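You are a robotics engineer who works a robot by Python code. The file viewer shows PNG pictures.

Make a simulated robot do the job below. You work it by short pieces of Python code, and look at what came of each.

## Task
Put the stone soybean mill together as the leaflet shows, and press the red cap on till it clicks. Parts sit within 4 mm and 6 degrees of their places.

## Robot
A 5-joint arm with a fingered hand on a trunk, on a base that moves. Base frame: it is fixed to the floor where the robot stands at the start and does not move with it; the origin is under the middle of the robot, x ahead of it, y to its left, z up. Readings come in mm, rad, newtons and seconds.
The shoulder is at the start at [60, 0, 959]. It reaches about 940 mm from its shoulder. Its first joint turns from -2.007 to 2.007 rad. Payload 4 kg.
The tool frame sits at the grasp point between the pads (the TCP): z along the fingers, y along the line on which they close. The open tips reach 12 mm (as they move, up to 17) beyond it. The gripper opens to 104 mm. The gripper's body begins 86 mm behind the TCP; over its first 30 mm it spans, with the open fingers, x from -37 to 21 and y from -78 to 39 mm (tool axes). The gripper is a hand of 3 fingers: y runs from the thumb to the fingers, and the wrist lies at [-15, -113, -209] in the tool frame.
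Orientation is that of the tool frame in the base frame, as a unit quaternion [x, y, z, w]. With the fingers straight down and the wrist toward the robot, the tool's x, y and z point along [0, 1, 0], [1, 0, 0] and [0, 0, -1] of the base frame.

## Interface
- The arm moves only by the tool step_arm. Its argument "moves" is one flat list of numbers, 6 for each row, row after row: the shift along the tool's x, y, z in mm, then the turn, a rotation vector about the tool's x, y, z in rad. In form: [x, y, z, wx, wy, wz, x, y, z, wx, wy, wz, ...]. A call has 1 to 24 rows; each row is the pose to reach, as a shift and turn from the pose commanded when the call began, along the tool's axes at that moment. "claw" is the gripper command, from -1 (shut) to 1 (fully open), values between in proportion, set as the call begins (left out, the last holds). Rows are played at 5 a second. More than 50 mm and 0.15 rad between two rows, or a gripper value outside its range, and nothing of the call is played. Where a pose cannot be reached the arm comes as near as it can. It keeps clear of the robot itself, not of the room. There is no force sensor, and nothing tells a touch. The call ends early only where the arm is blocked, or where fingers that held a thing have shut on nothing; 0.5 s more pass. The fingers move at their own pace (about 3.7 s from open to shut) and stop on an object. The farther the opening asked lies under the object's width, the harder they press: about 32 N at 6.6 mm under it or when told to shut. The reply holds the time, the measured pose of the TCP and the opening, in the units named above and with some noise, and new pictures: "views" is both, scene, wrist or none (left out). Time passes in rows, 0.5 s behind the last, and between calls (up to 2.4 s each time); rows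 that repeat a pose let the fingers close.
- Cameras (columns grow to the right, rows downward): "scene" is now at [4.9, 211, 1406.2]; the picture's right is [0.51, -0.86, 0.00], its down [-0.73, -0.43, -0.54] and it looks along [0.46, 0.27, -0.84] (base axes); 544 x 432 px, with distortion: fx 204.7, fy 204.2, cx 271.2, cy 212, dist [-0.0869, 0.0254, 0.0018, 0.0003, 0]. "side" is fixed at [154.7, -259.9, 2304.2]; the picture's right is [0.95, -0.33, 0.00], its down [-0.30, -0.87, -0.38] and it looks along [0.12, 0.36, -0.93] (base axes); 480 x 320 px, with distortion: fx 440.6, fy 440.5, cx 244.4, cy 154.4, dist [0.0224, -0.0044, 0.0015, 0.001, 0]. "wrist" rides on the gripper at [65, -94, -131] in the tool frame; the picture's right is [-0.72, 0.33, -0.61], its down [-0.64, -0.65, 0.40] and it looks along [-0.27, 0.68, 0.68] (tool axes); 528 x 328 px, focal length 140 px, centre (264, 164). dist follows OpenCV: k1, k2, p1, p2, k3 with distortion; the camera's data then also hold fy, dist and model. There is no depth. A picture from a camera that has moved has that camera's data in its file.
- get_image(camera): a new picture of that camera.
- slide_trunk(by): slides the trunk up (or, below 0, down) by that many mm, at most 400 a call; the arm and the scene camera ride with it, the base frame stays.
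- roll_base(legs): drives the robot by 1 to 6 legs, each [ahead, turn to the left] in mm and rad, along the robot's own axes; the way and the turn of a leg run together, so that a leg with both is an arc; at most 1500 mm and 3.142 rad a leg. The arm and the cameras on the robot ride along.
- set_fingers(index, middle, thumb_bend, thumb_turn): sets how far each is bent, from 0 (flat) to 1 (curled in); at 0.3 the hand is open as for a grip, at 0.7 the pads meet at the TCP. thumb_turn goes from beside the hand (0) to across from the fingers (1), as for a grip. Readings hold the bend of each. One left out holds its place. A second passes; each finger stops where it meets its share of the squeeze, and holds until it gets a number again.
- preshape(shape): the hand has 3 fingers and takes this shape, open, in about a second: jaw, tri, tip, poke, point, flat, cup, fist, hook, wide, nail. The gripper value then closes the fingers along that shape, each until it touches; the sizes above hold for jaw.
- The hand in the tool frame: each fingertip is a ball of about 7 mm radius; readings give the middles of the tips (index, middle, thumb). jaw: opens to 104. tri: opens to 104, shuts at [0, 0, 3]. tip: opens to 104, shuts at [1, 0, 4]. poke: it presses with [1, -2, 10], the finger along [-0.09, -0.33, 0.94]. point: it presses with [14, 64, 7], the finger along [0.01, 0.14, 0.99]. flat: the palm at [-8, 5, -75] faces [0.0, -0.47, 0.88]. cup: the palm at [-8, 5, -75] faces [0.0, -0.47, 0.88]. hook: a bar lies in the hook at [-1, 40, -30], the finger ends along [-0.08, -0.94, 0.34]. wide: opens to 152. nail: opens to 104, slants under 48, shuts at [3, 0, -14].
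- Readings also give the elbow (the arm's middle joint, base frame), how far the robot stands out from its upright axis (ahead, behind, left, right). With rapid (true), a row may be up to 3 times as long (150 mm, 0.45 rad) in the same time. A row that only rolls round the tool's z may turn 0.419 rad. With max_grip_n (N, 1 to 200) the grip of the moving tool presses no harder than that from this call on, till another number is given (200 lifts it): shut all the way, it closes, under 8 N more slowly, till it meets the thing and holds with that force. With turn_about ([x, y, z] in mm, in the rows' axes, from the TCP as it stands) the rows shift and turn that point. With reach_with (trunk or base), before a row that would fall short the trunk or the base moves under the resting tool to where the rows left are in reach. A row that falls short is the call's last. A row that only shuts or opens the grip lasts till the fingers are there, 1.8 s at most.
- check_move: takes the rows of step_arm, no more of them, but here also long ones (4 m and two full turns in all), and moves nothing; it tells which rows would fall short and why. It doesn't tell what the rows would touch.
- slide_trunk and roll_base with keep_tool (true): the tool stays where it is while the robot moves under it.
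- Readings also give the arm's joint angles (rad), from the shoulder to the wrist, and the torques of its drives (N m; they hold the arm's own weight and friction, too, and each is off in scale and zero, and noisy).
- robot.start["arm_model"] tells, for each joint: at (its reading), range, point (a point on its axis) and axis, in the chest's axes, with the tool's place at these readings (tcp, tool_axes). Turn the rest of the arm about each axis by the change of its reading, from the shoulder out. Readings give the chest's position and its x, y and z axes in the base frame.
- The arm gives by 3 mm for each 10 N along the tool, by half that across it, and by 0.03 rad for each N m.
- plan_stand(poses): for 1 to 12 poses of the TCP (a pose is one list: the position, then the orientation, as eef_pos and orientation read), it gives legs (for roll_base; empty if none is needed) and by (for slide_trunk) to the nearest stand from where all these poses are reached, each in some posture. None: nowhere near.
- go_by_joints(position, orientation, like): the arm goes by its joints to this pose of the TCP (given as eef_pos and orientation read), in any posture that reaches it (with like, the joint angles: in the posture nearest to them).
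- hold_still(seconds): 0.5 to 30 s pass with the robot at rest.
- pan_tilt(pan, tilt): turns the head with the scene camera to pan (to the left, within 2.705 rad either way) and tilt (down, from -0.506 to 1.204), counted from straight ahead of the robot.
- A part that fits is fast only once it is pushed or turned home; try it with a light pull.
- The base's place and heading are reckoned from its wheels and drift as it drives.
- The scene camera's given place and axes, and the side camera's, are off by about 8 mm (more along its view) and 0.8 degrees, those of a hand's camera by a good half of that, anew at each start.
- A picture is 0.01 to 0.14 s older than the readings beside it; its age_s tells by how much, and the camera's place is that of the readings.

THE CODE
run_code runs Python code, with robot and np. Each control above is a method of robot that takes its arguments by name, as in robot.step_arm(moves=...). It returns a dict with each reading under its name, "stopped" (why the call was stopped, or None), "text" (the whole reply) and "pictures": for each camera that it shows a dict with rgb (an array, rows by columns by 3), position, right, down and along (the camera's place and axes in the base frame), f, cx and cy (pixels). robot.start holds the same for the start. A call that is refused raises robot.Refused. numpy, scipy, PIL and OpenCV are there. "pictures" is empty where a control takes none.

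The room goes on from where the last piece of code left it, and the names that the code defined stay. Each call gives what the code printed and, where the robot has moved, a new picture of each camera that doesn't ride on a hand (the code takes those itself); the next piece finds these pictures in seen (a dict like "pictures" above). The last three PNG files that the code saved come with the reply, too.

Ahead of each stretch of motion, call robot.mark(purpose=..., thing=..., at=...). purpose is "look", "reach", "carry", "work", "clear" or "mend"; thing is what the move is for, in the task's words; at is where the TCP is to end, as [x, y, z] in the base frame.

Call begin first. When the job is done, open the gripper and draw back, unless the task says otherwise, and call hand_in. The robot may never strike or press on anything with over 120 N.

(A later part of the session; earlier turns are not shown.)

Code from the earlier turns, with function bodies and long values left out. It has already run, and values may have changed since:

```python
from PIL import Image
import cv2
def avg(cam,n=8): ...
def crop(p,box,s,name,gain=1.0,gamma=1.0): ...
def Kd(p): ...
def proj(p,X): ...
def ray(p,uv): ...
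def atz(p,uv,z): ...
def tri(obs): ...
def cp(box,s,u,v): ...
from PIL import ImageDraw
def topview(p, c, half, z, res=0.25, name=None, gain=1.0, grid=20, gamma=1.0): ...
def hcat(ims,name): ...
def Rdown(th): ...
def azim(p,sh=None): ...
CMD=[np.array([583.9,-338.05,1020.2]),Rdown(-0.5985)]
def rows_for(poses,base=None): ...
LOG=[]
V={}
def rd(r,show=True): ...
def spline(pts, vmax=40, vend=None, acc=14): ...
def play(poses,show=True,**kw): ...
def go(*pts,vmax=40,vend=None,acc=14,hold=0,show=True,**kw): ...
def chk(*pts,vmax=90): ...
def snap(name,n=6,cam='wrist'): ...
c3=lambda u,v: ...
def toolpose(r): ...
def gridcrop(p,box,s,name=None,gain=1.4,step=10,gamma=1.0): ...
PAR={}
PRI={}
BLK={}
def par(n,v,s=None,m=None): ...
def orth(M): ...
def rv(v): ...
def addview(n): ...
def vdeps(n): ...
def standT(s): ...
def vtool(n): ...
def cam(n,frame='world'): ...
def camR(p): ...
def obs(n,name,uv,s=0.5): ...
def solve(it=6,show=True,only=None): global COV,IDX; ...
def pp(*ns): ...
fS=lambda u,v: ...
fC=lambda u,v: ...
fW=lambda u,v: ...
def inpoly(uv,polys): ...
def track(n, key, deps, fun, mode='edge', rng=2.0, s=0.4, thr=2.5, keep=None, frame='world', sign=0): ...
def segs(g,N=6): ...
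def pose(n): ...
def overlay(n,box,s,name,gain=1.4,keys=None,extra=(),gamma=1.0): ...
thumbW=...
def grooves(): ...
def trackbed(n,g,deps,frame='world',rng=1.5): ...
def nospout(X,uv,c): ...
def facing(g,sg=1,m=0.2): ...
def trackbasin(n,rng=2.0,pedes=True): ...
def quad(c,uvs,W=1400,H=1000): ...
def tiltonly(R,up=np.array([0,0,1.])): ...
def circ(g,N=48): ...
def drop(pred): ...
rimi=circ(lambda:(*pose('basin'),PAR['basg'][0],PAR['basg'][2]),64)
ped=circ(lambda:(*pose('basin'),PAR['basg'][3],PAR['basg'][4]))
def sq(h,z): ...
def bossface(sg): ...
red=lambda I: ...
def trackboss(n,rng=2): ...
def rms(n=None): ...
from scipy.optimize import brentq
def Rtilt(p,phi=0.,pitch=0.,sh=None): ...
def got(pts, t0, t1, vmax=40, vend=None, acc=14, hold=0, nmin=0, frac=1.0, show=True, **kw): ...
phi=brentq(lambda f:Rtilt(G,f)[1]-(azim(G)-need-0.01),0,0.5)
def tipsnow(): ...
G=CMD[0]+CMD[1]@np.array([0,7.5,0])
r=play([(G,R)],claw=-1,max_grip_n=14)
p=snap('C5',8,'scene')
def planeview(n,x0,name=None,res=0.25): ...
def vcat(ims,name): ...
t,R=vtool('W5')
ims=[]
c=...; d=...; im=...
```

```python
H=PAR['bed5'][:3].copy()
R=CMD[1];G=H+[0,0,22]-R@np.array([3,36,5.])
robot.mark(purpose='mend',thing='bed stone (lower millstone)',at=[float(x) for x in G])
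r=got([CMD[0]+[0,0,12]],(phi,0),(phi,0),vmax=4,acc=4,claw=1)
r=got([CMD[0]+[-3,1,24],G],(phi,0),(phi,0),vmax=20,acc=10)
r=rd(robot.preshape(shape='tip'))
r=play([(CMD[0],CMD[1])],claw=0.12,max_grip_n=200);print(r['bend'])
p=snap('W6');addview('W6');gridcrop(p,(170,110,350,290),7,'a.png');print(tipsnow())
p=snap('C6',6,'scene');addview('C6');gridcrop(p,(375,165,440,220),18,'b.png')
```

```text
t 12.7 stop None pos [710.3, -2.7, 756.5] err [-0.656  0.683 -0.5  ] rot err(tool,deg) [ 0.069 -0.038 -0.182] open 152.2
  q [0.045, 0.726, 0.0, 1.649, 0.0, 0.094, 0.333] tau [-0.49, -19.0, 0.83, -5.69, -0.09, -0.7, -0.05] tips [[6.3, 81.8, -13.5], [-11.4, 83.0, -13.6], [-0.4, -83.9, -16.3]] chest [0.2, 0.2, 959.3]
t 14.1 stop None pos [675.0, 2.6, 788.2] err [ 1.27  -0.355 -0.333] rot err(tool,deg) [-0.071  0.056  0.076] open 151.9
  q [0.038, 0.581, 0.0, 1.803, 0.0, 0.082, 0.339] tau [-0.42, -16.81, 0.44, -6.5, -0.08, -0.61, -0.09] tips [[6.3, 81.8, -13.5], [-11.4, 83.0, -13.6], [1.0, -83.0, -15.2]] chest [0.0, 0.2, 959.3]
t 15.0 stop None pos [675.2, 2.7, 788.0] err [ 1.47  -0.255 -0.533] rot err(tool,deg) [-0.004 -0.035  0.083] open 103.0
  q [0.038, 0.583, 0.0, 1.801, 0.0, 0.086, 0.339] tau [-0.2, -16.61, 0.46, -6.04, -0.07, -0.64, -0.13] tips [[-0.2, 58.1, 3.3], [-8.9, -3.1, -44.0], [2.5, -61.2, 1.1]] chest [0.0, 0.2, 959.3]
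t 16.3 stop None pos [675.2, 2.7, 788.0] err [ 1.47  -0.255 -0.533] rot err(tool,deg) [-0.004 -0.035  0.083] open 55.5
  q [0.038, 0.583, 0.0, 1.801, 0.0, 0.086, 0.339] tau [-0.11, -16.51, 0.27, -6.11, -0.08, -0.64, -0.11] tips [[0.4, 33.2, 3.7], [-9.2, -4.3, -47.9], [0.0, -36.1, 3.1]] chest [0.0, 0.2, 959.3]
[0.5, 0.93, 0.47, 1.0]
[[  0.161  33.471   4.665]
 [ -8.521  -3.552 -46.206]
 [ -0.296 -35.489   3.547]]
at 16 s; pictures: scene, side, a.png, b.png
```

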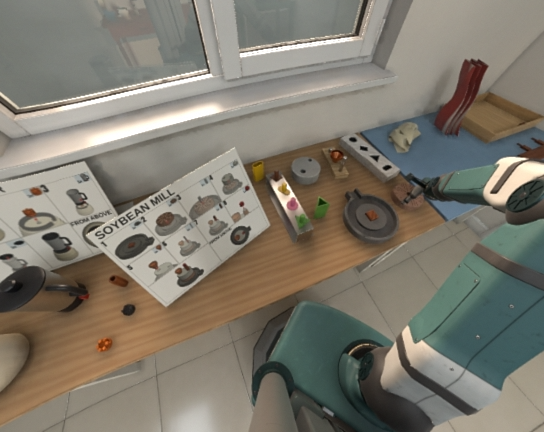

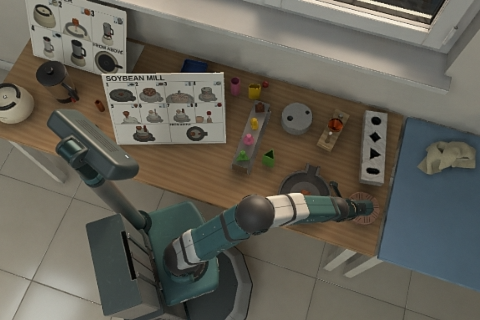

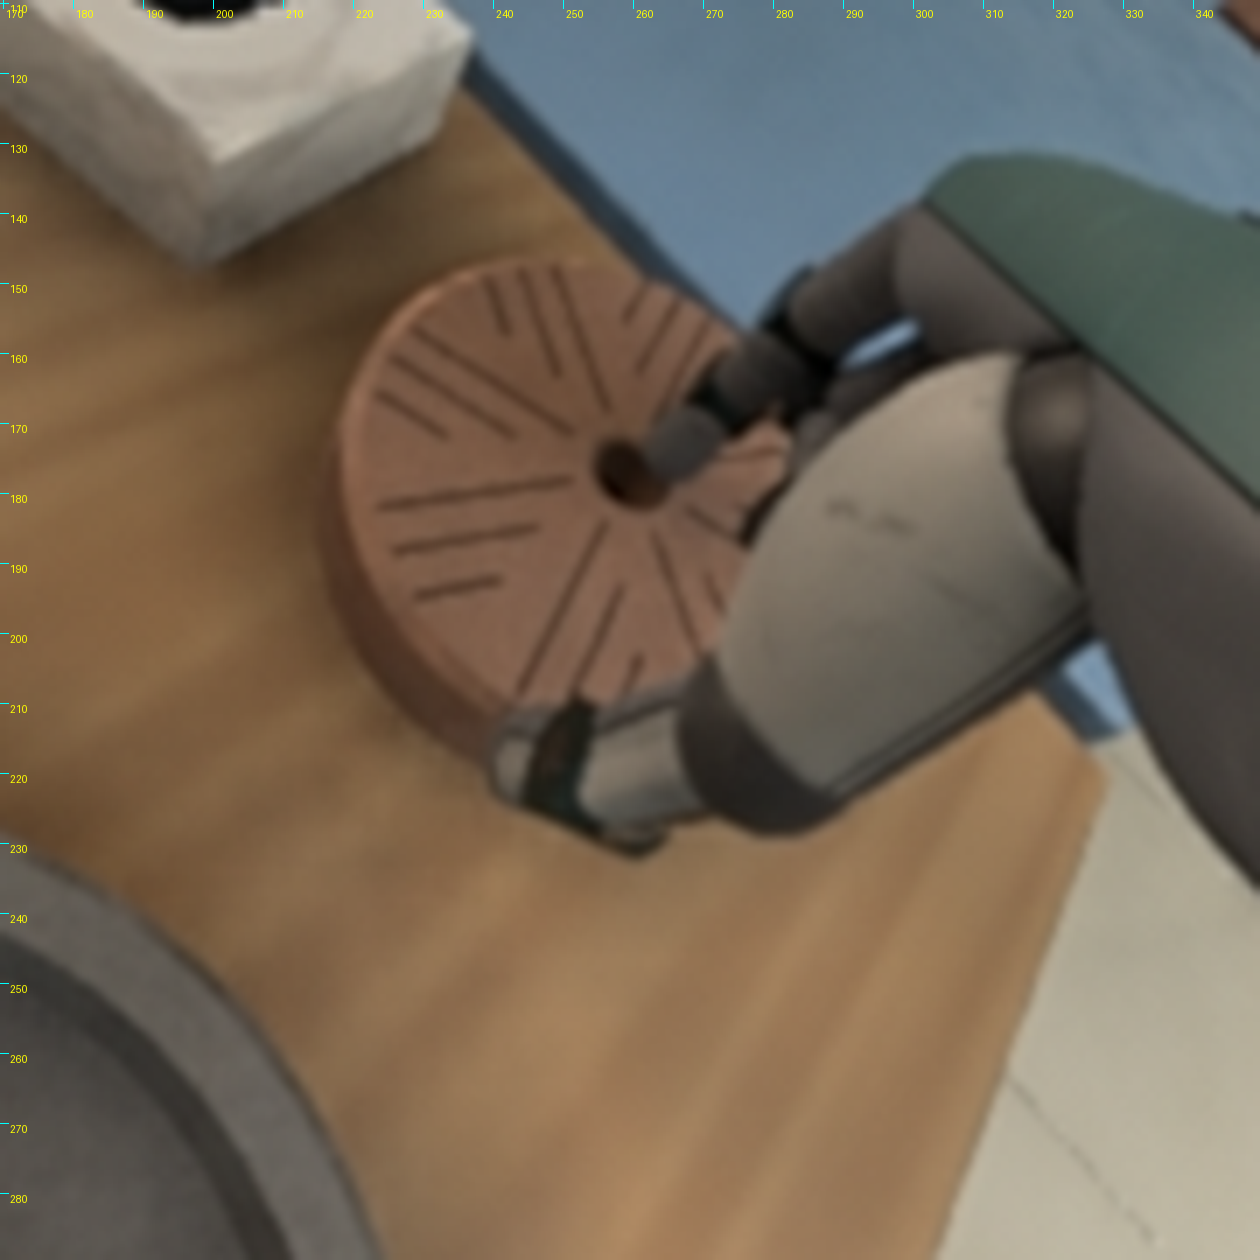

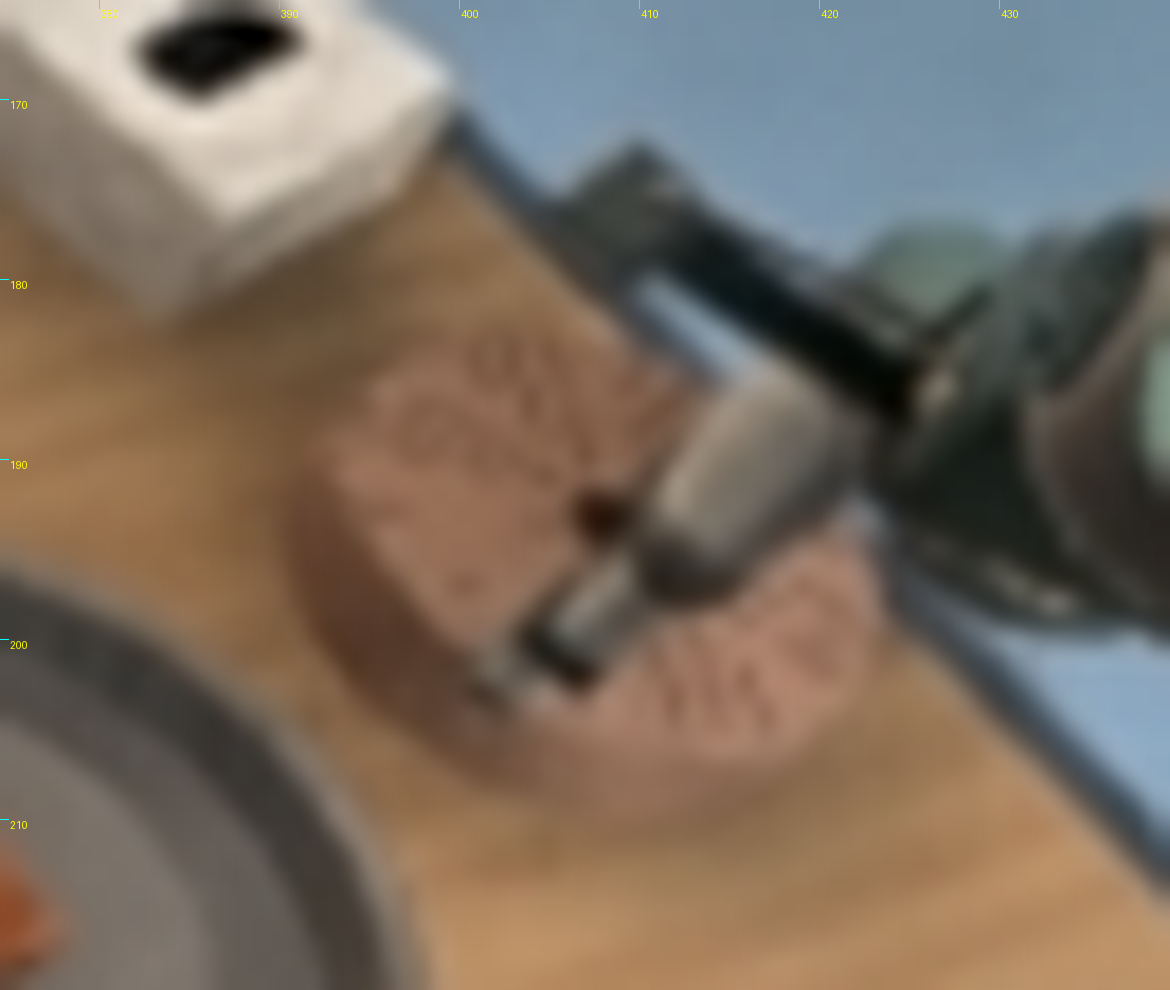

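```python
def sphere(g,N=24):
    a=np.arange(N)*2*np.pi/N
    def fun(c):
        X,r=g();v=X-c;D=np.linalg.norm(v);v=v/D;e1=np.cross(v,[0,0,1.]);e1/=np.linalg.norm(e1);e2=np.cross(v,e1)
        E=np.cos(a)[:,None]*e1+np.sin(a)[:,None]*e2;Tn=-np.sin(a)[:,None]*e1+np.cos(a)[:,None]*e2
        return X-v*r*r/D+E*r*np.sqrt(1-r*r/D/D),Tn
    return fun
par('tipr',[6.8,7,0],[.5,.5,1.0])
def tracktip(n,i,rng=2):
    k='f%d_%s'%(i,n)
    if k not in PAR:par(k,V[n]['rd']['fingertips'][i],0.6)
    g=lambda:(PAR[k]+[0,0,PAR['tipr'][2]],PAR['tipr'][i])
    def keep(X,uv,c):
        d=uv-uv.mean(0);d/=np.linalg.norm(d,axis=1)[:,None];return d@np.array([-.8,.6])>0.05
    m=V[n].get('mask',[]);V[n]['mask']=[]
    o=track(n,'tip%d'%i,[k,'tipr'],sphere(g),rng=rng,s=0.4,keep=keep,frame='tool');V[n]['mask']=m;return o
tipW=[[(237,225),(237,210),(250,207),(268,203),(273,182),(260,181),(260,170),(283,145),(300,128),(528,100),(528,328),(330,240),(260,236)]]
V['W6']['mask']=tipW
par('bed6',PAR['bed5'],[10,10,3,.002,.002,.2],list(PAR['bed5'][:3])+[0,0,PAR['bed5'][5]])
BLK[('c','bedz')]=(['bed0','bed4','bed5','bed6'],lambda:np.array([PAR[b][2]-PAR['bed0'][2] for b in('bed4','bed5','bed6')])/0.1)
obs('W6','blkA',cp((170,110),7,215,164),0.8);obs('W6','blkB',cp((170,110),7,474,36),0.8);obs('W6','tcor',cp((170,110),7,1110,778),0.8)
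for it in range(2):
    print(trackbed('W6',lambda:pose('bed6'),['bed6'],rng=2.5-it),track('W6','rimi',['basin','basg'],rimi,rng=4-2*it,keep=nospout,s=0.5),track('W6','ped',['basin','basg'],ped,rng=4-2*it),[tracktip(n,i,2.5-it) for n,i in (('W0',0),('W0',1),('W2',0),('W2',1),('W6',0))]);solve(2)
rms('W6');pp('bed6','m_wrist','k_wrist','tipr','f0_W6','basin','basg','bedg')
t,R=vtool('W6');print(t-CMD[0],'index tip',t+R@PAR['f0_W6'])
overlay('W6',(235,135,305,235),12,'a.png',1.6)
```

```text
42 17 12 [np.int64(12), np.int64(12), np.int64(11), np.int64(12), np.int64(11)]
chi2/n 0.44 1203
43 17 12 [np.int64(12), np.int64(12), np.int64(11), np.int64(12), np.int64(12)]
chi2/n 0.42 1205
{'bedgr': 0.17, 'rimi': 0.67, 'ped': 0.5, 'tip0': 1.44}
bed6 [710.986  -4.419 763.708  -0.     -0.     -0.327] +- [1.286 0.91  1.298 0.002 0.002 0.004]
m_wrist [ 0.698 -1.189 -0.332 -0.003 -0.002 -0.003] +- [0.799 0.775 1.711 0.003 0.002 0.002]
k_wrist [-0.003 -0.457 -0.868] +- [0.003 0.326 0.309]
tipr [6.592 6.544 0.795] +- [0.21  0.23  0.875]
f0_W6 [ 0.706 32.973  3.955] +- [0.373 0.481 0.508]
basin [526.367 102.367 732.     -0.      0.      0.934] +- [1.251 0.933 0.001 0.    0.    0.013]
basg [44.272 97.43  88.888 34.513 55.747 42.385 16.97 ] +- [1.44  0.367 0.332 1.424 0.217 1.656 0.172]
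bedg [ 9.16  18.271 60.771 28.163  8.5  ] +- [0.074 0.105 0.228 0.733 3.   ]
[ 0.915 -0.189 -1.202] index tip [706.56   -5.707 783.733]
at 16 s; pictures: a.png
```

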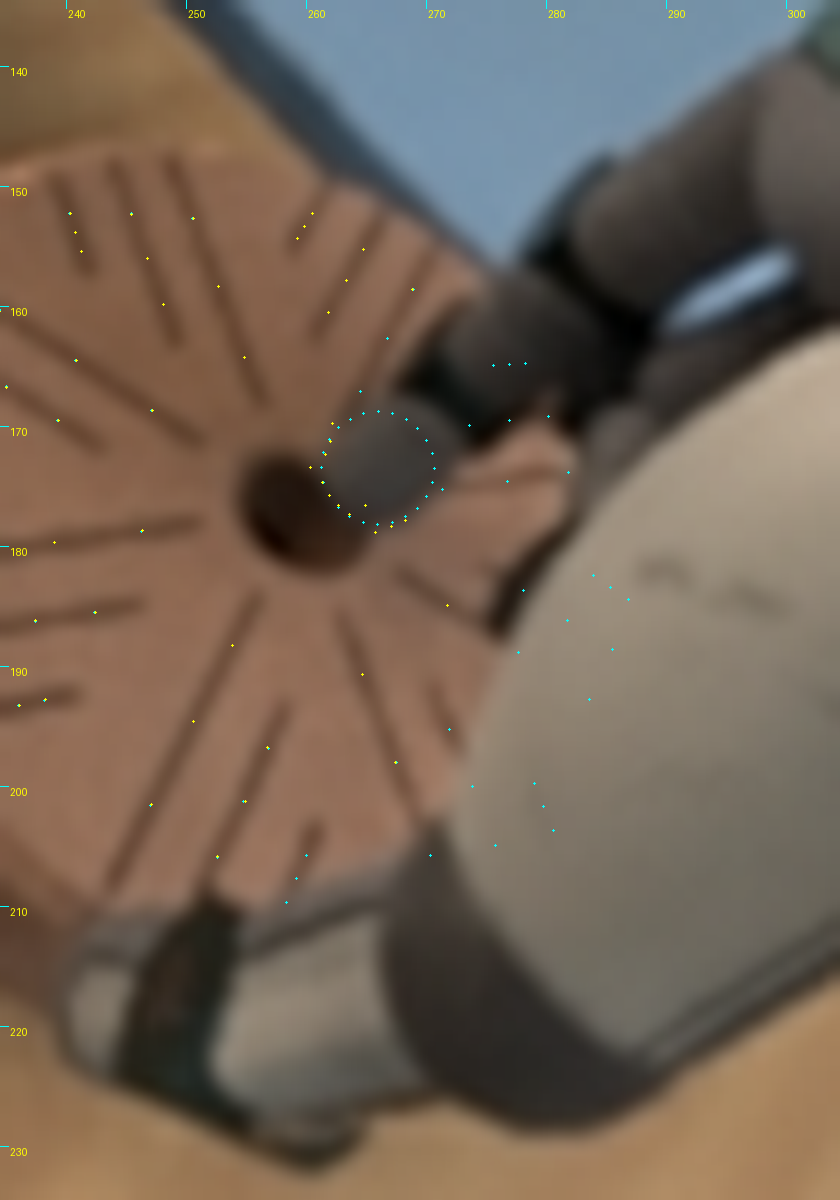

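```python
def tcp_for(X,off,phi=0.,pitch=0.,sh=None):
    p=np.array(X,float)
    for _ in range(6): R,psi=Rtilt(p,phi,pitch,sh);p=np.array(X)-R@np.array(off,float)
    return p,R,psi
H=PAR['bed6'][:3].copy();off=np.array([0.6,35.1,4.]);E=np.array([.7,-.2,-.8])
need=PAR['basin'][5]-(PAR['bed6'][5]+np.pi/4)
psiB=tcp_for(PAR['basin'][:3],off)[2]
phi2=brentq(lambda f:tcp_for(H,off,f)[2]-(psiB-need-0.015),0,0.5);print(np.degrees([need,psiB,phi2]))
G,R,_=tcp_for(H+[0,0,-8.5],off-[0.6,0,0],phi2);G=G-E
robot.mark(purpose='reach',thing='bed stone (lower millstone)',at=[float(x) for x in G])
Q=[CMD[0]*.5+.5*(G+[0,0,24]),G+[0,0,22],G+[0,0,17],G+[0,0,12],G+[0,0,8],G+[0,0,4],G]
r=play([(q,Rtilt(q,phi2)[0]) for q in Q],claw=0.2)
p=snap('W7');addview('W7');gridcrop(p,(200,130,330,260),9,'a.png',1.6)
```

```text
[27.253 10.46  12.192]
t 18.2 stop None pos [679.8, 3.0, 779.4] err [ 3.226 -2.591 19.482] rot err(tool,deg) [-3.121  0.546 -0.898] open 60.2
  q [0.038, 0.611, 0.0, 1.82, 0.0, -0.017, 0.335] tau [2.21, 5.22, -0.18, 6.13, -0.02, 3.91, -0.45] tips [[1.3, 34.8, 3.6], [-9.0, -4.4, -47.0], [-0.3, -39.8, 3.1]] chest [-4.3, 0.0, 959.2]
at 18 s; pictures: scene, side, a.png
```

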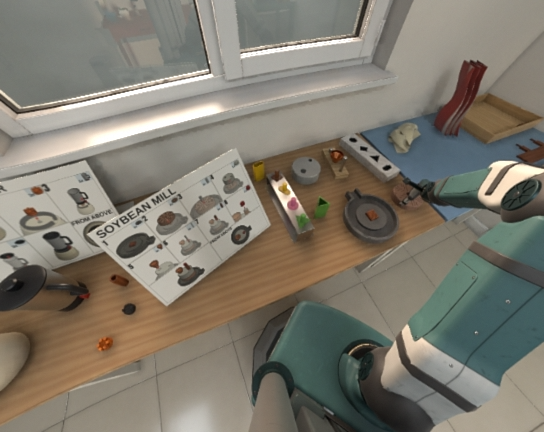

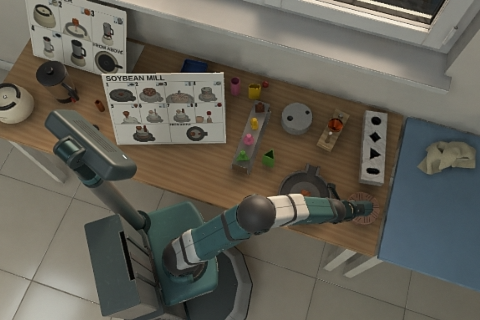

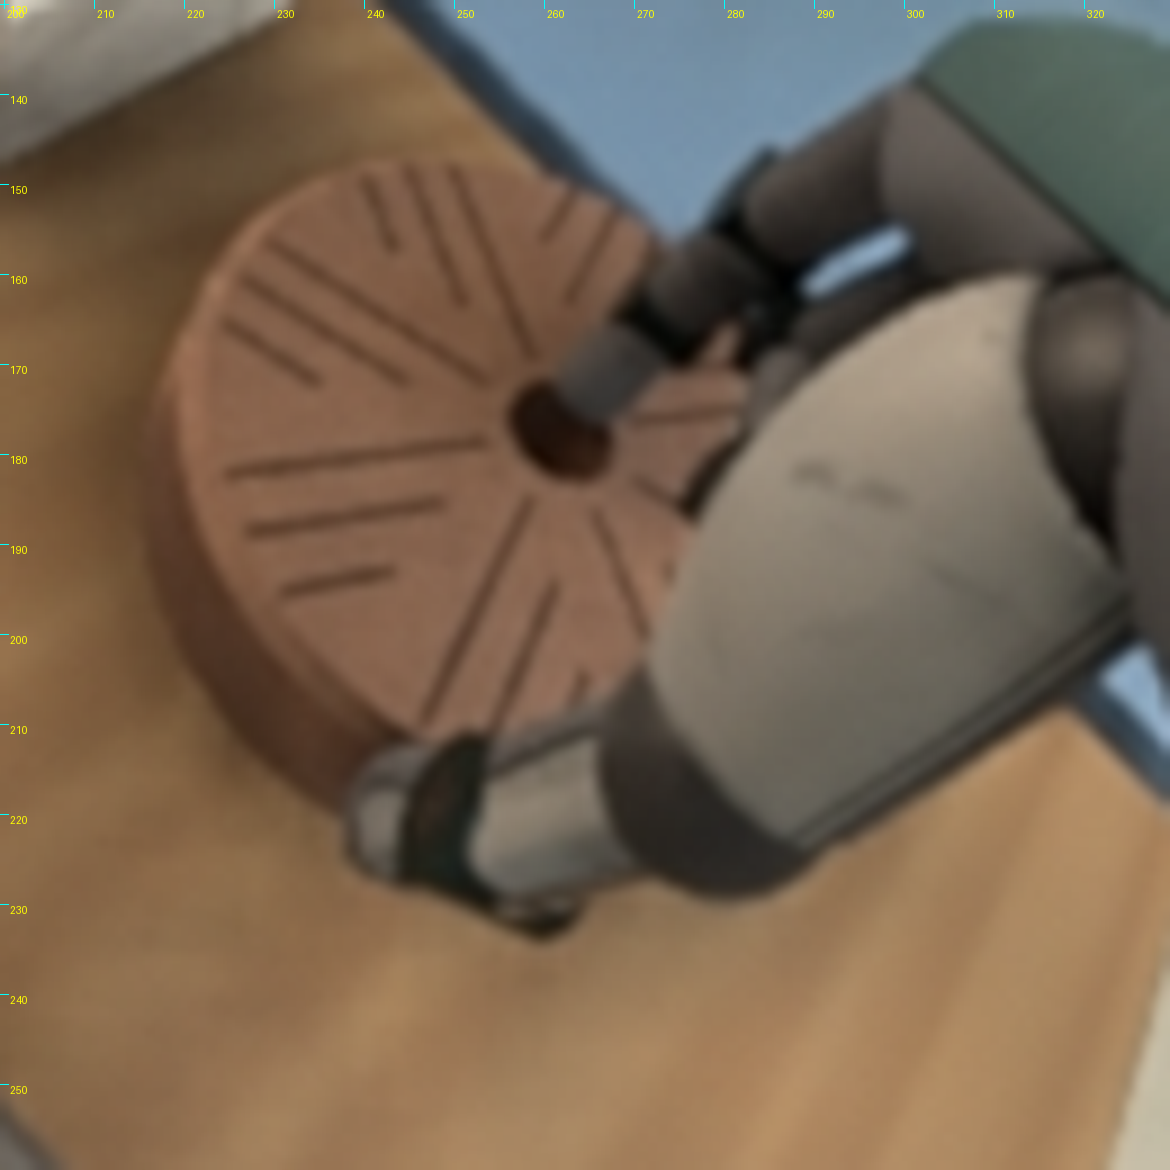

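```python
V['W7']['mask']=[[(235,228),(235,212),(250,208),(268,203),(273,182),(260,181),(260,170),(283,145),(300,128),(528,100),(528,328),(330,240),(260,238)]]
PRI['v_W7']=(np.zeros(6),np.array([6,6,8,.02,.02,.02]))
PAR['v_W7'][2]=4
for it in range(3):
    print(trackbed('W7',lambda:pose('bed6'),['bed6'],rng=3-it*.7),track('W7','rimi',['basin','basg'],rimi,rng=6-2*it,keep=nospout,s=0.8) if it else 0);solve(2,only=['v_W7'])
rms('W7');pp('v_W7')
t,R=vtool('W7')
for f in LOG[-1]['fingertips']:print(t+R@np.array(f)-PAR['bed6'][:3])
print(LOG[-1]['text'])
hcat([overlay('W6',(245,150,295,195),14,None,2.0,keys=[]),overlay('W7',(245,150,295,195),14,None,2.0,extra=[sphere(lambda:(t+R@np.array(LOG[-1]['fingertips'][0]),6.6))])],'a.png')
overlay('W7',(0,0,400,328),3,'b.png')
```

```text
31 0
chi2/n 6.62 31
37 9
chi2/n 0.94 46
40 12
chi2/n 0.68 52
{'bedgr': 0.74, 'rimi': 1.13}
v_W7 [-9.558  6.223  9.823  0.008  0.011 -0.018] +- [0.27  0.286 0.646 0.01  0.006 0.002]
[-7.07   4.252 24.329]
[-52.944  -3.069  69.551]
[-78.333  26.153  21.174]
time_s: 18.2
eef_pos: [679.8, 3.0, 779.4]
orientation: [0.799, 0.591, 0.106, -0.043]
opening: 60.2
shape: tip
bend: [0.48, 0.93, 0.45, 1.0]
fingertips: [[1.3, 34.8, 3.6], [-9.0, -4.4, -47.0], [-0.3, -39.8, 3.1]]
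joint angles: [0.038, 0.611, 0.0, 1.82, 0.0, -0.017, 0.335]
joint torques: [2.21, 5.22, -0.18, 6.13, -0.02, 3.91, -0.45]
elbow: [287.5, -10.0, 1214.2]
joints allow a turn about the tool's z of: [0.0, 0.0]
trunk travel left (down, up): [-472.0, 518.0]
robot x, y, heading: [1.4, 0.9, -0.0]
stands out: [731.0, 286.0, 326.0, 326.0]
chest position: [-4.3, 0.0, 959.2]
chest axes: [[1.0, 0.0005, 0.0036], [-0.0005, 1.0, -0.0005], [-0.0036, 0.0005, 1.0]]
head pan, tilt: [0.532, 1.002]
at 18 s; pictures: a.png, b.png
```

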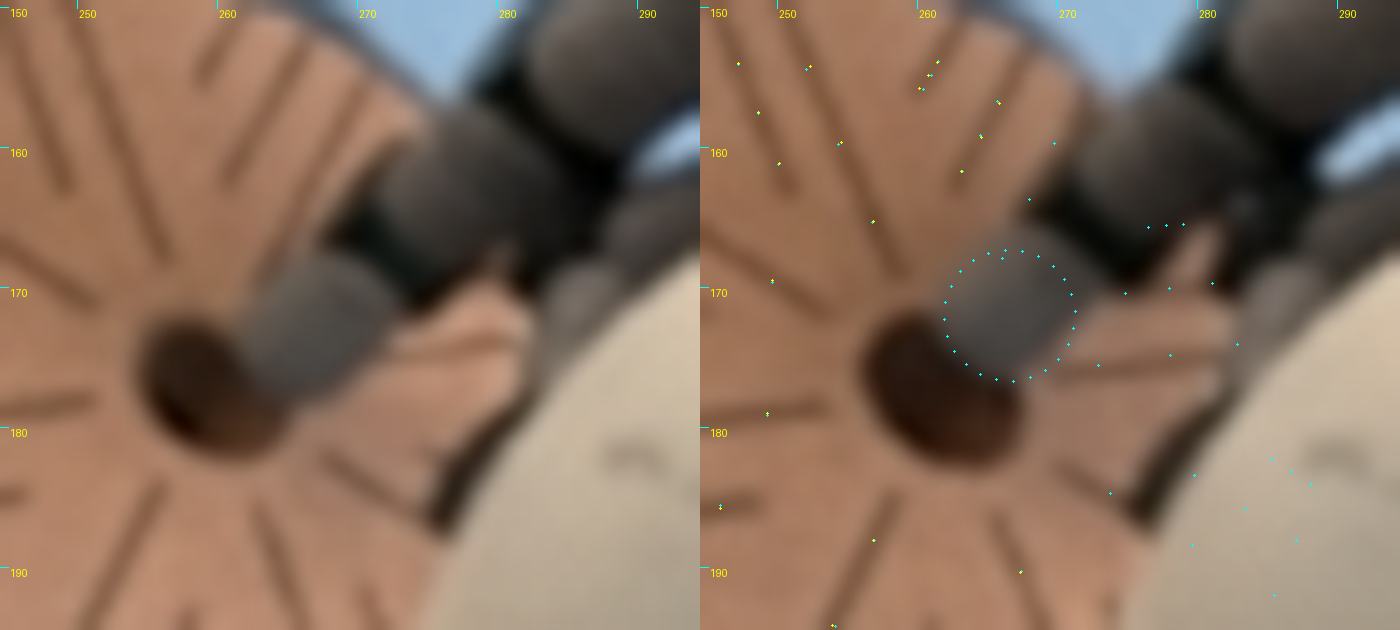

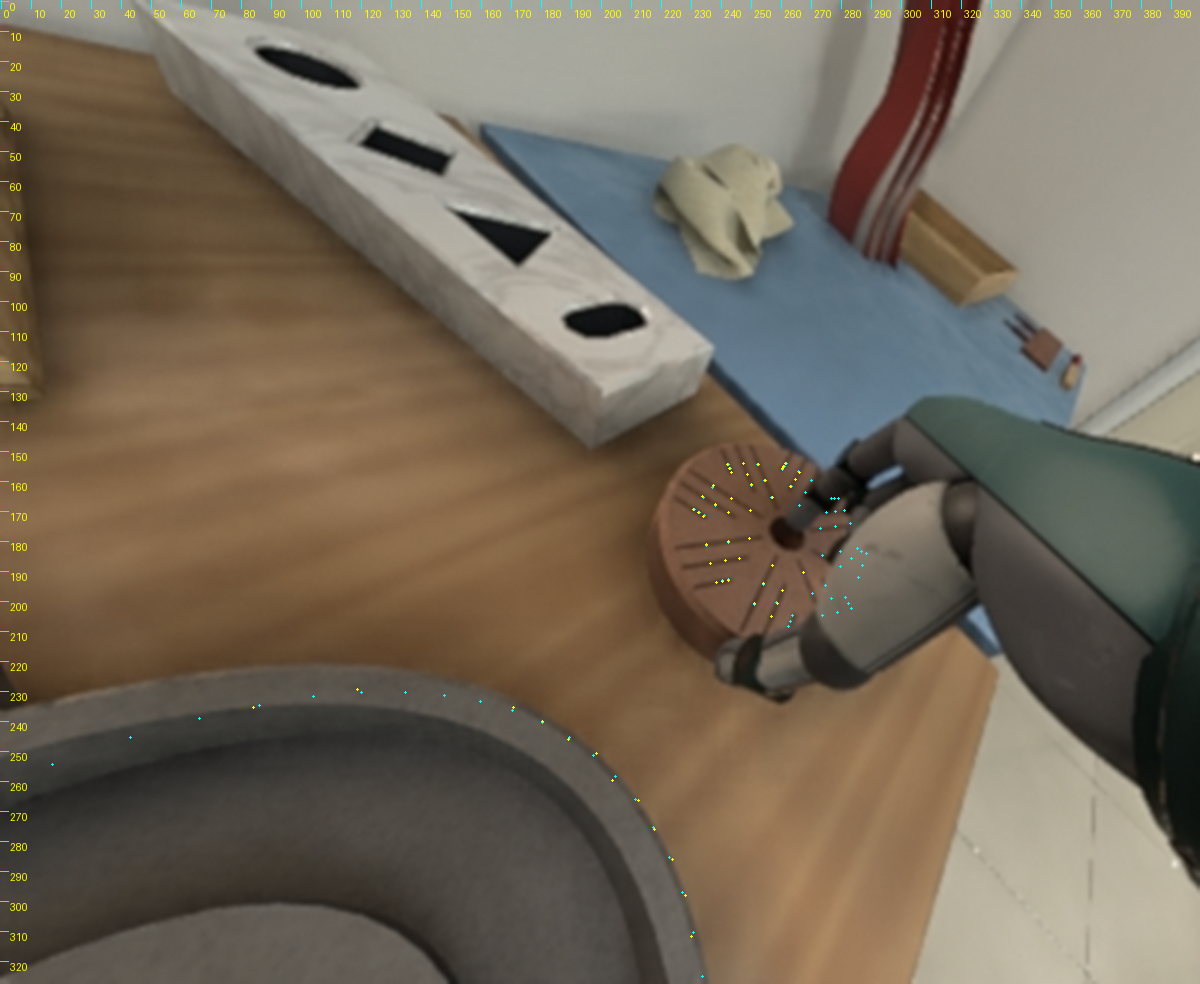

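```python
drop(lambda k:k[0]=='tr' and k[1]=='W7');PAR['v_W7'][:]=0
for k,uv in {'blkA':(604,397),'blkB':(713,345),'tcor':(997,675),'blue':(485,123),'triA':(520,265),'oval':(606,320),'sq':(407,148)}.items():obs('W7',k,c3(*uv),0.8)
solve(3,only=['v_W7']);pp('v_W7')
for it in range(3):
    print(trackbed('W7',lambda:pose('bed6'),['bed6'],rng=2.5-it*.5),track('W7','rimi',['basin','basg'],rimi,rng=3,keep=nospout,s=0.6),track('W7','ped',['basin','basg'],ped,rng=4));solve(2,only=['v_W7'])
rms('W7');pp('v_W7')
t,R=vtool('W7');print(t)
for f in LOG[-1]['fingertips']:print(t+R@np.array(f)-PAR['bed6'][:3])
overlay('W7',(0,0,400,328),3,'b.png')
```

```text
chi2/n 0.22 14
v_W7 [-0.998  0.384 -0.266 -0.003  0.007  0.004] +- [0.985 0.837 1.095 0.007 0.009 0.004]
39 16 9
chi2/n 0.2 78
39 16 9
chi2/n 0.19 78
39 16 9
chi2/n 0.19 78
{'bedgr': 0.25, 'rimi': 0.51, 'ped': 0.37}
v_W7 [-0.934  0.704 -2.129 -0.005 -0.004  0.001] +- [0.077 0.105 0.183 0.003 0.002 0.001]
[678.756   3.345 777.767]
[ 1.732 -0.671 12.97 ]
[-44.642  -8.24   57.638]
[-69.862  19.885   8.528]
at 18 s; pictures: b.png
```

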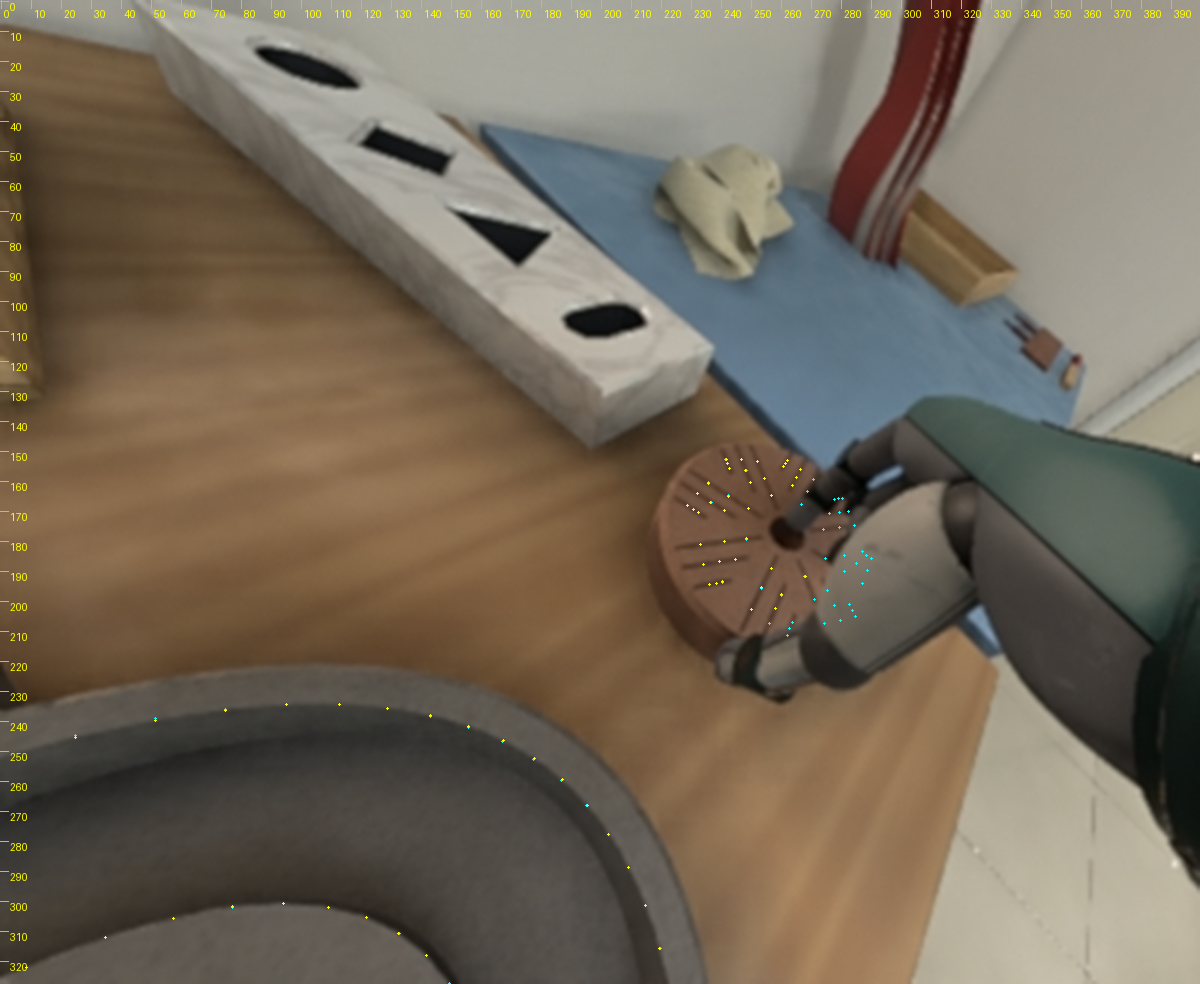

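```python
PRI['m_wrist']=(np.zeros(6),np.array([4,4,10,.006,.006,.006]))
PRI['v_W7']=(np.zeros(6),np.array([1.5,1.5,1.5,.005,.005,.005]));PRI['v_W0']=(np.zeros(6),np.array([1,1,1,.004,.004,.004]))
drop(lambda k:k==('tr','W0','bt'))
solve(3);pp('m_wrist','k_wrist','bed6')
f7=np.array(LOG[-1]['fingertips'][0])
def c7():
    t,R=vtool('W7');return np.array([((t+R@f7)[2]-PAR['bed6'][2]-6.3)/0.7])
BLK[('c','touch7')]=(vdeps('W7')+['bed6'],c7)
solve(8);pp('m_wrist','k_wrist','m_scene','m_side','bed6','bedg','basin','basg','tipr','L_tcor',*[k for k in PAR if k.startswith('v_W')]);print(c7())
t,R=vtool('W7')
for f in LOG[-1]['fingertips']:print(t+R@np.array(f)-PAR['bed6'][:3])
t,R=vtool('W5')
for f in V['W5']['rd']['fingertips']:d=t+R@np.array(f)-PAR['bed5'][:3];print('W5',np.linalg.norm(d[:2]),d[2])
```

```text
chi2/n 0.38 1272
m_wrist [ 0.691 -1.009 -0.054 -0.005 -0.001 -0.004] +- [0.816 0.779 1.857 0.003 0.003 0.003]
k_wrist [-0.004 -0.494 -1.051] +- [0.003 0.33  0.309]
bed6 [711.073  -4.255 763.891  -0.     -0.     -0.327] +- [1.331 0.904 1.342 0.002 0.002 0.004]
chi2/n 0.39 1273
m_wrist [ 1.077 -1.275 -3.972 -0.005 -0.001 -0.003] +- [0.813 0.782 1.54  0.003 0.003 0.003]
k_wrist [-0.003 -0.414 -1.084] +- [0.003 0.329 0.309]
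m_scene [ 0.353 -1.918 13.787  0.001  0.008  0.002] +- [3.217 3.104 4.021 0.004 0.003 0.004]
m_side [ 0.668  4.755 -8.703  0.001 -0.006  0.009] +- [5.009 5.068 7.166 0.003 0.003 0.003]
bed6 [708.316  -2.78  767.503  -0.     -0.     -0.326] +- [1.115 0.813 0.94  0.002 0.002 0.004]
bedg [ 9.091 18.136 60.426 27.983  8.5  ] +- [0.072 0.104 0.245 0.73  3.   ]
basin [524.789 103.058 732.     -0.      0.      0.935] +- [1.28  1.016 0.001 0.    0.    0.013]
basg [47.452 96.989 88.489 38.209 55.47  45.994 16.896] +- [1.182 0.373 0.338 1.149 0.22  1.43  0.171]
tipr [6.662 6.565 0.108] +- [0.212 0.232 0.853]
L_tcor [ 682.002 -171.242  732.708] +- [1.418 1.319 1.704]
v_W0 [ 0.111 -0.358 -0.188 -0.003 -0.     0.001] +- [0.923 0.922 0.955 0.003 0.004 0.003]
v_W1 [ 0.166 -0.654 -0.271  0.    -0.002 -0.002] +- [0.459 0.439 0.536 0.002 0.002 0.001]
v_W2 [-0.055  0.079  0.992  0.003  0.006 -0.001] +- [0.34  0.368 0.36  0.002 0.002 0.001]
v_W3 [-0.442  0.69   0.983  0.    -0.    -0.   ] +- [0.326 0.355 0.415 0.002 0.002 0.002]
v_W4 [ 0.051  0.113 -0.083 -0.    -0.     0.001] +- [0.358 0.443 0.561 0.002 0.002 0.002]
v_W5 [-0.004 -0.35  -0.64  -0.001  0.    -0.   ] +- [0.369 0.457 0.559 0.002 0.002 0.002]
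v_W6 [ 0.352  0.165 -1.343 -0.001 -0.003 -0.   ] +- [0.327 0.353 0.426 0.002 0.002 0.002]
v_W7 [-0.658  0.736 -2.128 -0.002 -0.002  0.001] +- [0.334 0.359 0.446 0.003 0.003 0.002]
[4.021]
[ 4.679 -2.267  9.114]
[-41.643  -9.97   53.813]
[-66.925  18.285   4.81 ]
W5 68.62141402018061 -11.83559700390947
W5 62.98721804320663 -19.385808370852033
W5 73.62332702424278 -8.258154651914083
at 18 s; pictures: none, as the robot has not moved
```

```python
import copy,time
def trial(pred,label):
    sv=dict(BLK);P0=copy.deepcopy(PAR)
    for k in [k for k in BLK if pred(k)]:BLK.pop(k)
    solve(4,show=False);print(label);pp('m_wrist','k_wrist','bed6');print('  c7',c7()*0.7)
    BLK.clear();BLK.update(sv)
    for k in P0:PAR[k][:]=P0[k]
t0=time.time()
trial(lambda k:k[1]=='touch7' or (k[0]=='tr' and k[2].startswith('tip')),'no tips')
trial(lambda k:k[1]=='touch7' or (k[1]=='W0' and not k[2].startswith('tip')),'no W0')
trial(lambda k:k[1]=='touch7' or (k[1]=='W0') or (k[0]=='tr' and k[2].startswith('tip')),'neither')
trial(lambda k:k[1]=='touch7' or (k[1]=='W0' and not k[2].startswith('tip')) or k[0]=='pt' and k[1][0]=='W','no W0, no points')
print(time.time()-t0)
```

```text
no tips
m_wrist [ 0.117  0.745  0.641 -0.004 -0.001 -0.006] +- [1.622 1.58  2.236 0.003 0.003 0.003]
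k_wrist [-0.003 -0.508 -1.073] +- [0.003 0.332 0.31 ]
bed6 [709.767  -4.571 762.384  -0.     -0.     -0.328] +- [2.103 1.825 1.561 0.002 0.002 0.004]
  c7 [8.354]
no W0
m_wrist [ 0.975 -0.837 -0.265 -0.005  0.001 -0.003] +- [0.851 0.806 1.911 0.003 0.003 0.003]
k_wrist [-0.004 -0.57  -1.037] +- [0.003 0.341 0.312]
bed6 [711.018  -4.328 763.848  -0.     -0.     -0.325] +- [1.35  0.927 1.349 0.002 0.002 0.005]
  c7 [6.707]
neither
m_wrist [ 0.645  1.482 -0.055 -0.004  0.001 -0.005] +- [1.704 1.7   2.39  0.003 0.003 0.004]
k_wrist [-0.003 -0.605 -1.068] +- [0.003 0.343 0.313]
bed6 [708.962  -4.953 762.434  -0.     -0.     -0.327] +- [2.259 1.892 1.567 0.002 0.002 0.005]
  c7 [8.374]
no W0, no points
m_wrist [ 1.048 -0.624 -0.314 -0.005  0.    -0.004] +- [0.863 0.837 1.925 0.004 0.003 0.003]
k_wrist [-0.005 -0.449 -0.886] +- [0.004 0.349 0.331]
bed6 [710.878  -4.428 763.662  -0.     -0.     -0.326] +- [1.367 0.979 1.357 0.002 0.002 0.005]
  c7 [6.518]
4.857471942901611
at 18 s; pictures: none, as the robot has not moved
```

```python
for b in ('bed0','bed4','bed5','bed6'):PRI[b][1][:3]=300
PRI['basin'][1][2]=300;PRI['basg']=(np.array([43,97,88,34,55,42,16.5]),np.array([10,8,8,.001,8,10,3]))
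trial(lambda k:k[1]=='touch7','no touch')
solve(8);pp('m_wrist','k_wrist','m_scene','m_side','bed6','bedg','basin','basg','tipr','L_tcor',*[k for k in PAR if k.startswith('v_W')]);print(c7())
t,R=vtool('W7')
for f in LOG[-1]['fingertips']:print(t+R@np.array(f)-PAR['bed6'][:3])
t,R=vtool('W5')
for f in V['W5']['rd']['fingertips']:d=t+R@np.array(f)-PAR['bed5'][:3];print('W5',np.linalg.norm(d[:2]),d[2])
```

```text
no touch
m_wrist [ 1.019 -1.192 -3.755 -0.005 -0.001 -0.003] +- [0.841 0.793 2.82  0.003 0.003 0.003]
k_wrist [-0.003 -0.425 -1.074] +- [0.003 0.332 0.309]
bed6 [708.546  -2.929 767.412  -0.     -0.     -0.326] +- [1.981 1.191 2.388 0.002 0.002 0.004]
  c7 [3.346]
chi2/n 0.38 1273
m_wrist [ 1.301 -1.352 -7.13  -0.005 -0.001 -0.003] +- [0.821 0.79  1.466 0.003 0.003 0.003]
k_wrist [-0.002 -0.361 -1.098] +- [0.003 0.329 0.309]
m_scene [ 0.446 -2.466 13.004  0.002  0.008  0.002] +- [3.215 3.102 4.012 0.004 0.003 0.004]
m_side [ 0.415  4.452 -6.696  0.    -0.006  0.01 ] +- [5.004 5.063 7.153 0.003 0.003 0.003]
bed6 [706.203  -1.691 770.544  -0.     -0.     -0.325] +- [1.07  0.797 0.834 0.002 0.002 0.004]
bedg [ 9.054 18.061 60.203 27.885  8.5  ] +- [0.071 0.103 0.243 0.728 3.   ]
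basin [523.133 103.697 739.268  -0.      0.      0.935] +- [1.274 1.019 1.084 0.    0.    0.013]
basg [43.128 96.679 88.211 34.    55.281 41.771 16.833] +- [0.633 0.372 0.336 0.001 0.219 0.931 0.171]
tipr [ 6.735  6.592 -0.302] +- [0.214 0.234 0.853]
L_tcor [ 680.049 -169.599  735.895] +- [1.403 1.308 1.668]
v_W0 [ 0.038 -0.353 -0.24  -0.004 -0.     0.002] +- [0.923 0.922 0.955 0.003 0.004 0.003]
v_W1 [ 0.323 -0.65  -0.342  0.    -0.002 -0.002] +- [0.458 0.438 0.534 0.002 0.002 0.001]
v_W2 [ 0.038  0.114  1.215  0.003  0.006 -0.001] +- [0.34  0.37  0.364 0.002 0.002 0.001]
v_W3 [-0.544  0.643  1.21   0.    -0.    -0.001] +- [0.327 0.356 0.417 0.002 0.002 0.002]
v_W4 [-0.02   0.143  0.02  -0.    -0.     0.001] +- [0.359 0.445 0.561 0.002 0.002 0.002]
v_W5 [-0.079 -0.319 -0.53  -0.001  0.    -0.   ] +- [0.37  0.459 0.56  0.002 0.002 0.002]
v_W6 [ 0.337  0.125 -1.061 -0.001 -0.003 -0.   ] +- [0.327 0.353 0.432 0.002 0.002 0.002]
v_W7 [-0.525  0.705 -1.637 -0.003 -0.003  0.001] +- [0.333 0.359 0.462 0.003 0.003 0.002]
[0.404]
[ 6.925 -3.388  6.583]
[-39.411 -11.048  51.275]
[-64.677  17.162   2.237]
W5 71.09182212569071 -14.776994672660862
W5 65.54495867031073 -22.328454112241275
W5 71.13240236100232 -11.2011308631686
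at 18 s; pictures: none, as the robot has not moved
```

```python
H=PAR['bed6'][:3].copy();off=np.array([0.8,35.0,3.8]);E=np.array([.6,-.1,-.5])
G,R,_=tcp_for(H+[0,0,-8.5],off-[0.4,0,0],phi2);G=G-E
robot.mark(purpose='mend',thing='bed stone (lower millstone)',at=[float(x) for x in G])
c0=CMD[0].copy();up=c0.copy();up[2]=G[2]+18
Q=[c0*.5+.5*up,up,G+[0,0,18.5],G+[0,0,15],G+[0,0,11],G+[0,0,8]]
r=play([(q,Rtilt(q,phi2)[0]) for q in Q])
p=snap('W8');addview('W8');V['W8']['mask']=V['W7']['mask']
for it in range(2):
    print(trackbed('W8',lambda:pose('bed6'),['bed6'],rng=2.5-it),track('W8','rimi',['basin','basg'],rimi,rng=3,keep=nospout,s=0.6));solve(2,only=['v_W8'])
rms('W8');pp('v_W8');t,R=vtool('W8')
for f in LOG[-1]['fingertips']:print(t+R@np.array(f)-PAR['bed6'][:3])
gridcrop(p,(200,130,330,260),9,'a.png',1.6)
```

```text
t 19.7 stop None pos [672.3, 7.8, 775.1] err [0.451 0.059 0.927] rot err(tool,deg) [-0.104  0.145  0.187] open 63.2
  q [0.031, 0.604, 0.0, 1.815, 0.0, 0.047, 0.349] tau [-0.21, -16.72, 0.21, -5.6, -0.1, -0.74, -0.06] tips [[0.1, 37.4, 4.0], [-9.0, -4.4, -47.0], [-0.3, -39.8, 3.1]] chest [0.1, 0.6, 958.7]
40 17
chi2/n 0.05 57
40 17
chi2/n 0.05 57
{'bedgr': 0.21, 'rimi': 0.27}
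v_W8 [ 0.472  0.193 -0.818  0.     0.002  0.001] +- [0.13  0.108 0.266 0.002 0.002 0.001]
[ 1.864 -0.603 -0.372]
[-43.892  -6.883  47.565]
[-71.948  22.02    0.487]
at 20 s; pictures: scene, side, a.png
```

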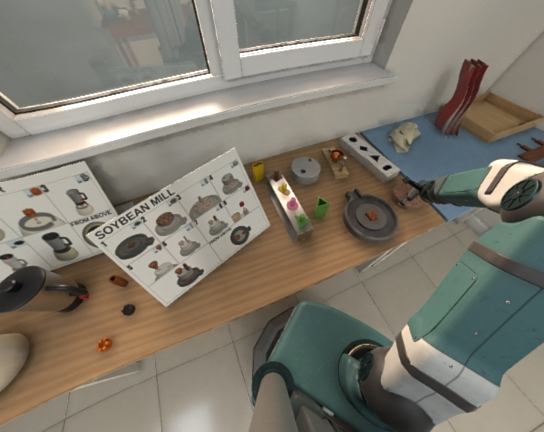

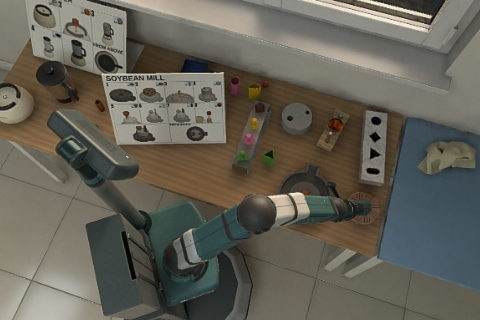

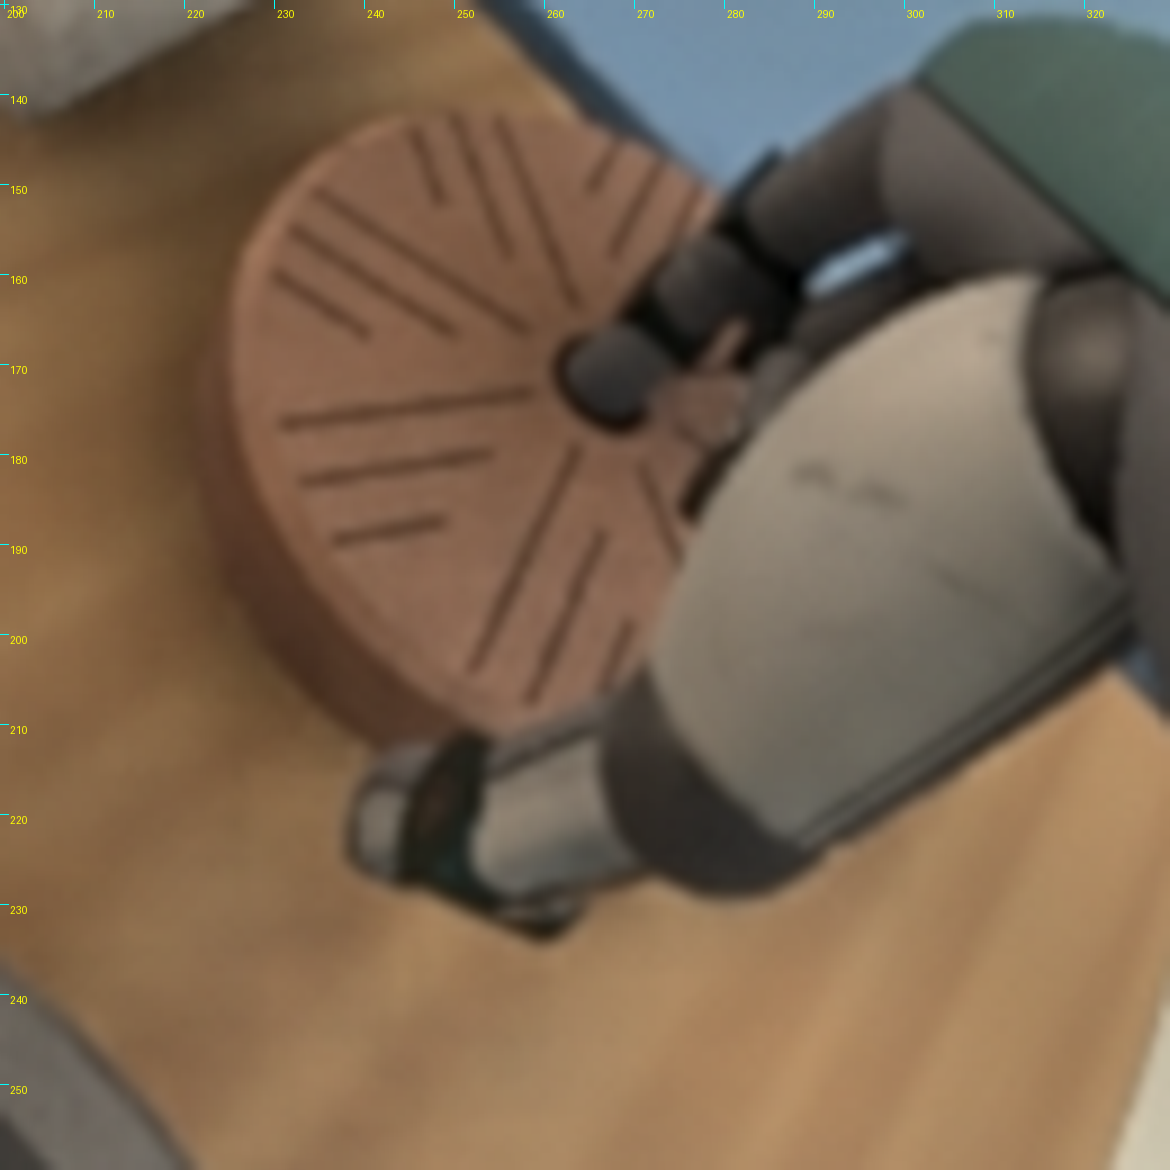

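```python
robot.mark(purpose='reach',thing='bed stone (lower millstone)',at=[float(x) for x in G])
dy=CMD[1][:,1]
Q=[G+[0,0,4]-.7*dy,G+[0,0,1]-.7*dy]
r=play([(q,Rtilt(q,phi2)[0]) for q in Q])
if abs(r['eef_pos'][2]-CMD[0][2])<3:
    q=G+[0,0,1]+1.2*dy
    r=play([(q,Rtilt(q,phi2)[0])]*3,claw=-1,max_grip_n=14)
    off=np.array([0.5,33.,3.8]);X=q+CMD[1]@off
    P_=[tcp_for(X,off,phi2*(1-s))[:2] for s in (.08,.22,.4,.6,.78,.92,1)]
    robot.mark(purpose='work',thing='bed stone (lower millstone)',at=[float(x) for x in P_[-1][0]])
    r=play(P_)
p=snap('W9');addview('W9');V['W9']['mask']=tipW
gridcrop(p,(200,130,330,260),9,'a.png',1.6)
```

```text
t 20.5 stop None pos [670.2, 6.9, 768.3] err [-0.981 -1.05   1.127] rot err(tool,deg) [-0.108  0.145  0.204] open 63.0
  q [0.031, 0.616, 0.0, 1.819, 0.0, 0.031, 0.347] tau [-0.13, -16.68, 0.21, -5.92, -0.05, -0.83, -0.11] tips [[-0.3, 36.4, 3.9], [-9.0, -4.4, -47.0], [-0.3, -39.8, 3.1]] chest [0.0, 0.6, 958.7]
t 21.6 stop None pos [674.7, 7.0, 766.2] err [ 1.706 -0.382 -0.973] rot err(tool,deg) [0.061 0.121 0.174] open 50.7
  q [0.031, 0.621, 0.0, 1.81, 0.0, 0.037, 0.349] tau [-0.23, -17.91, 0.39, -6.41, 0.0, -0.9, -0.01] tips [[0.7, 33.3, 3.6], [-9.0, -4.4, -47.0], [0.5, -32.6, 3.3]] chest [0.2, 0.6, 958.7]
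t 23.9 stop None pos [671.8, -1.0, 768.6] err [-0.064 -0.108  1.235] rot err(tool,deg) [-0.078  0.244  0.419] open 44.7
  q [0.026, 0.63, 0.0, 1.768, 0.0, 0.096, 0.009] tau [-2.33, -19.48, 0.25, -6.92, -0.05, -0.88, -0.15] tips [[-0.9, 30.0, 4.8], [-8.9, -1.1, -58.9], [0.1, -29.9, 3.0]] chest [0.4, 0.4, 958.7]
at 24 s; pictures: scene, side, a.png
```

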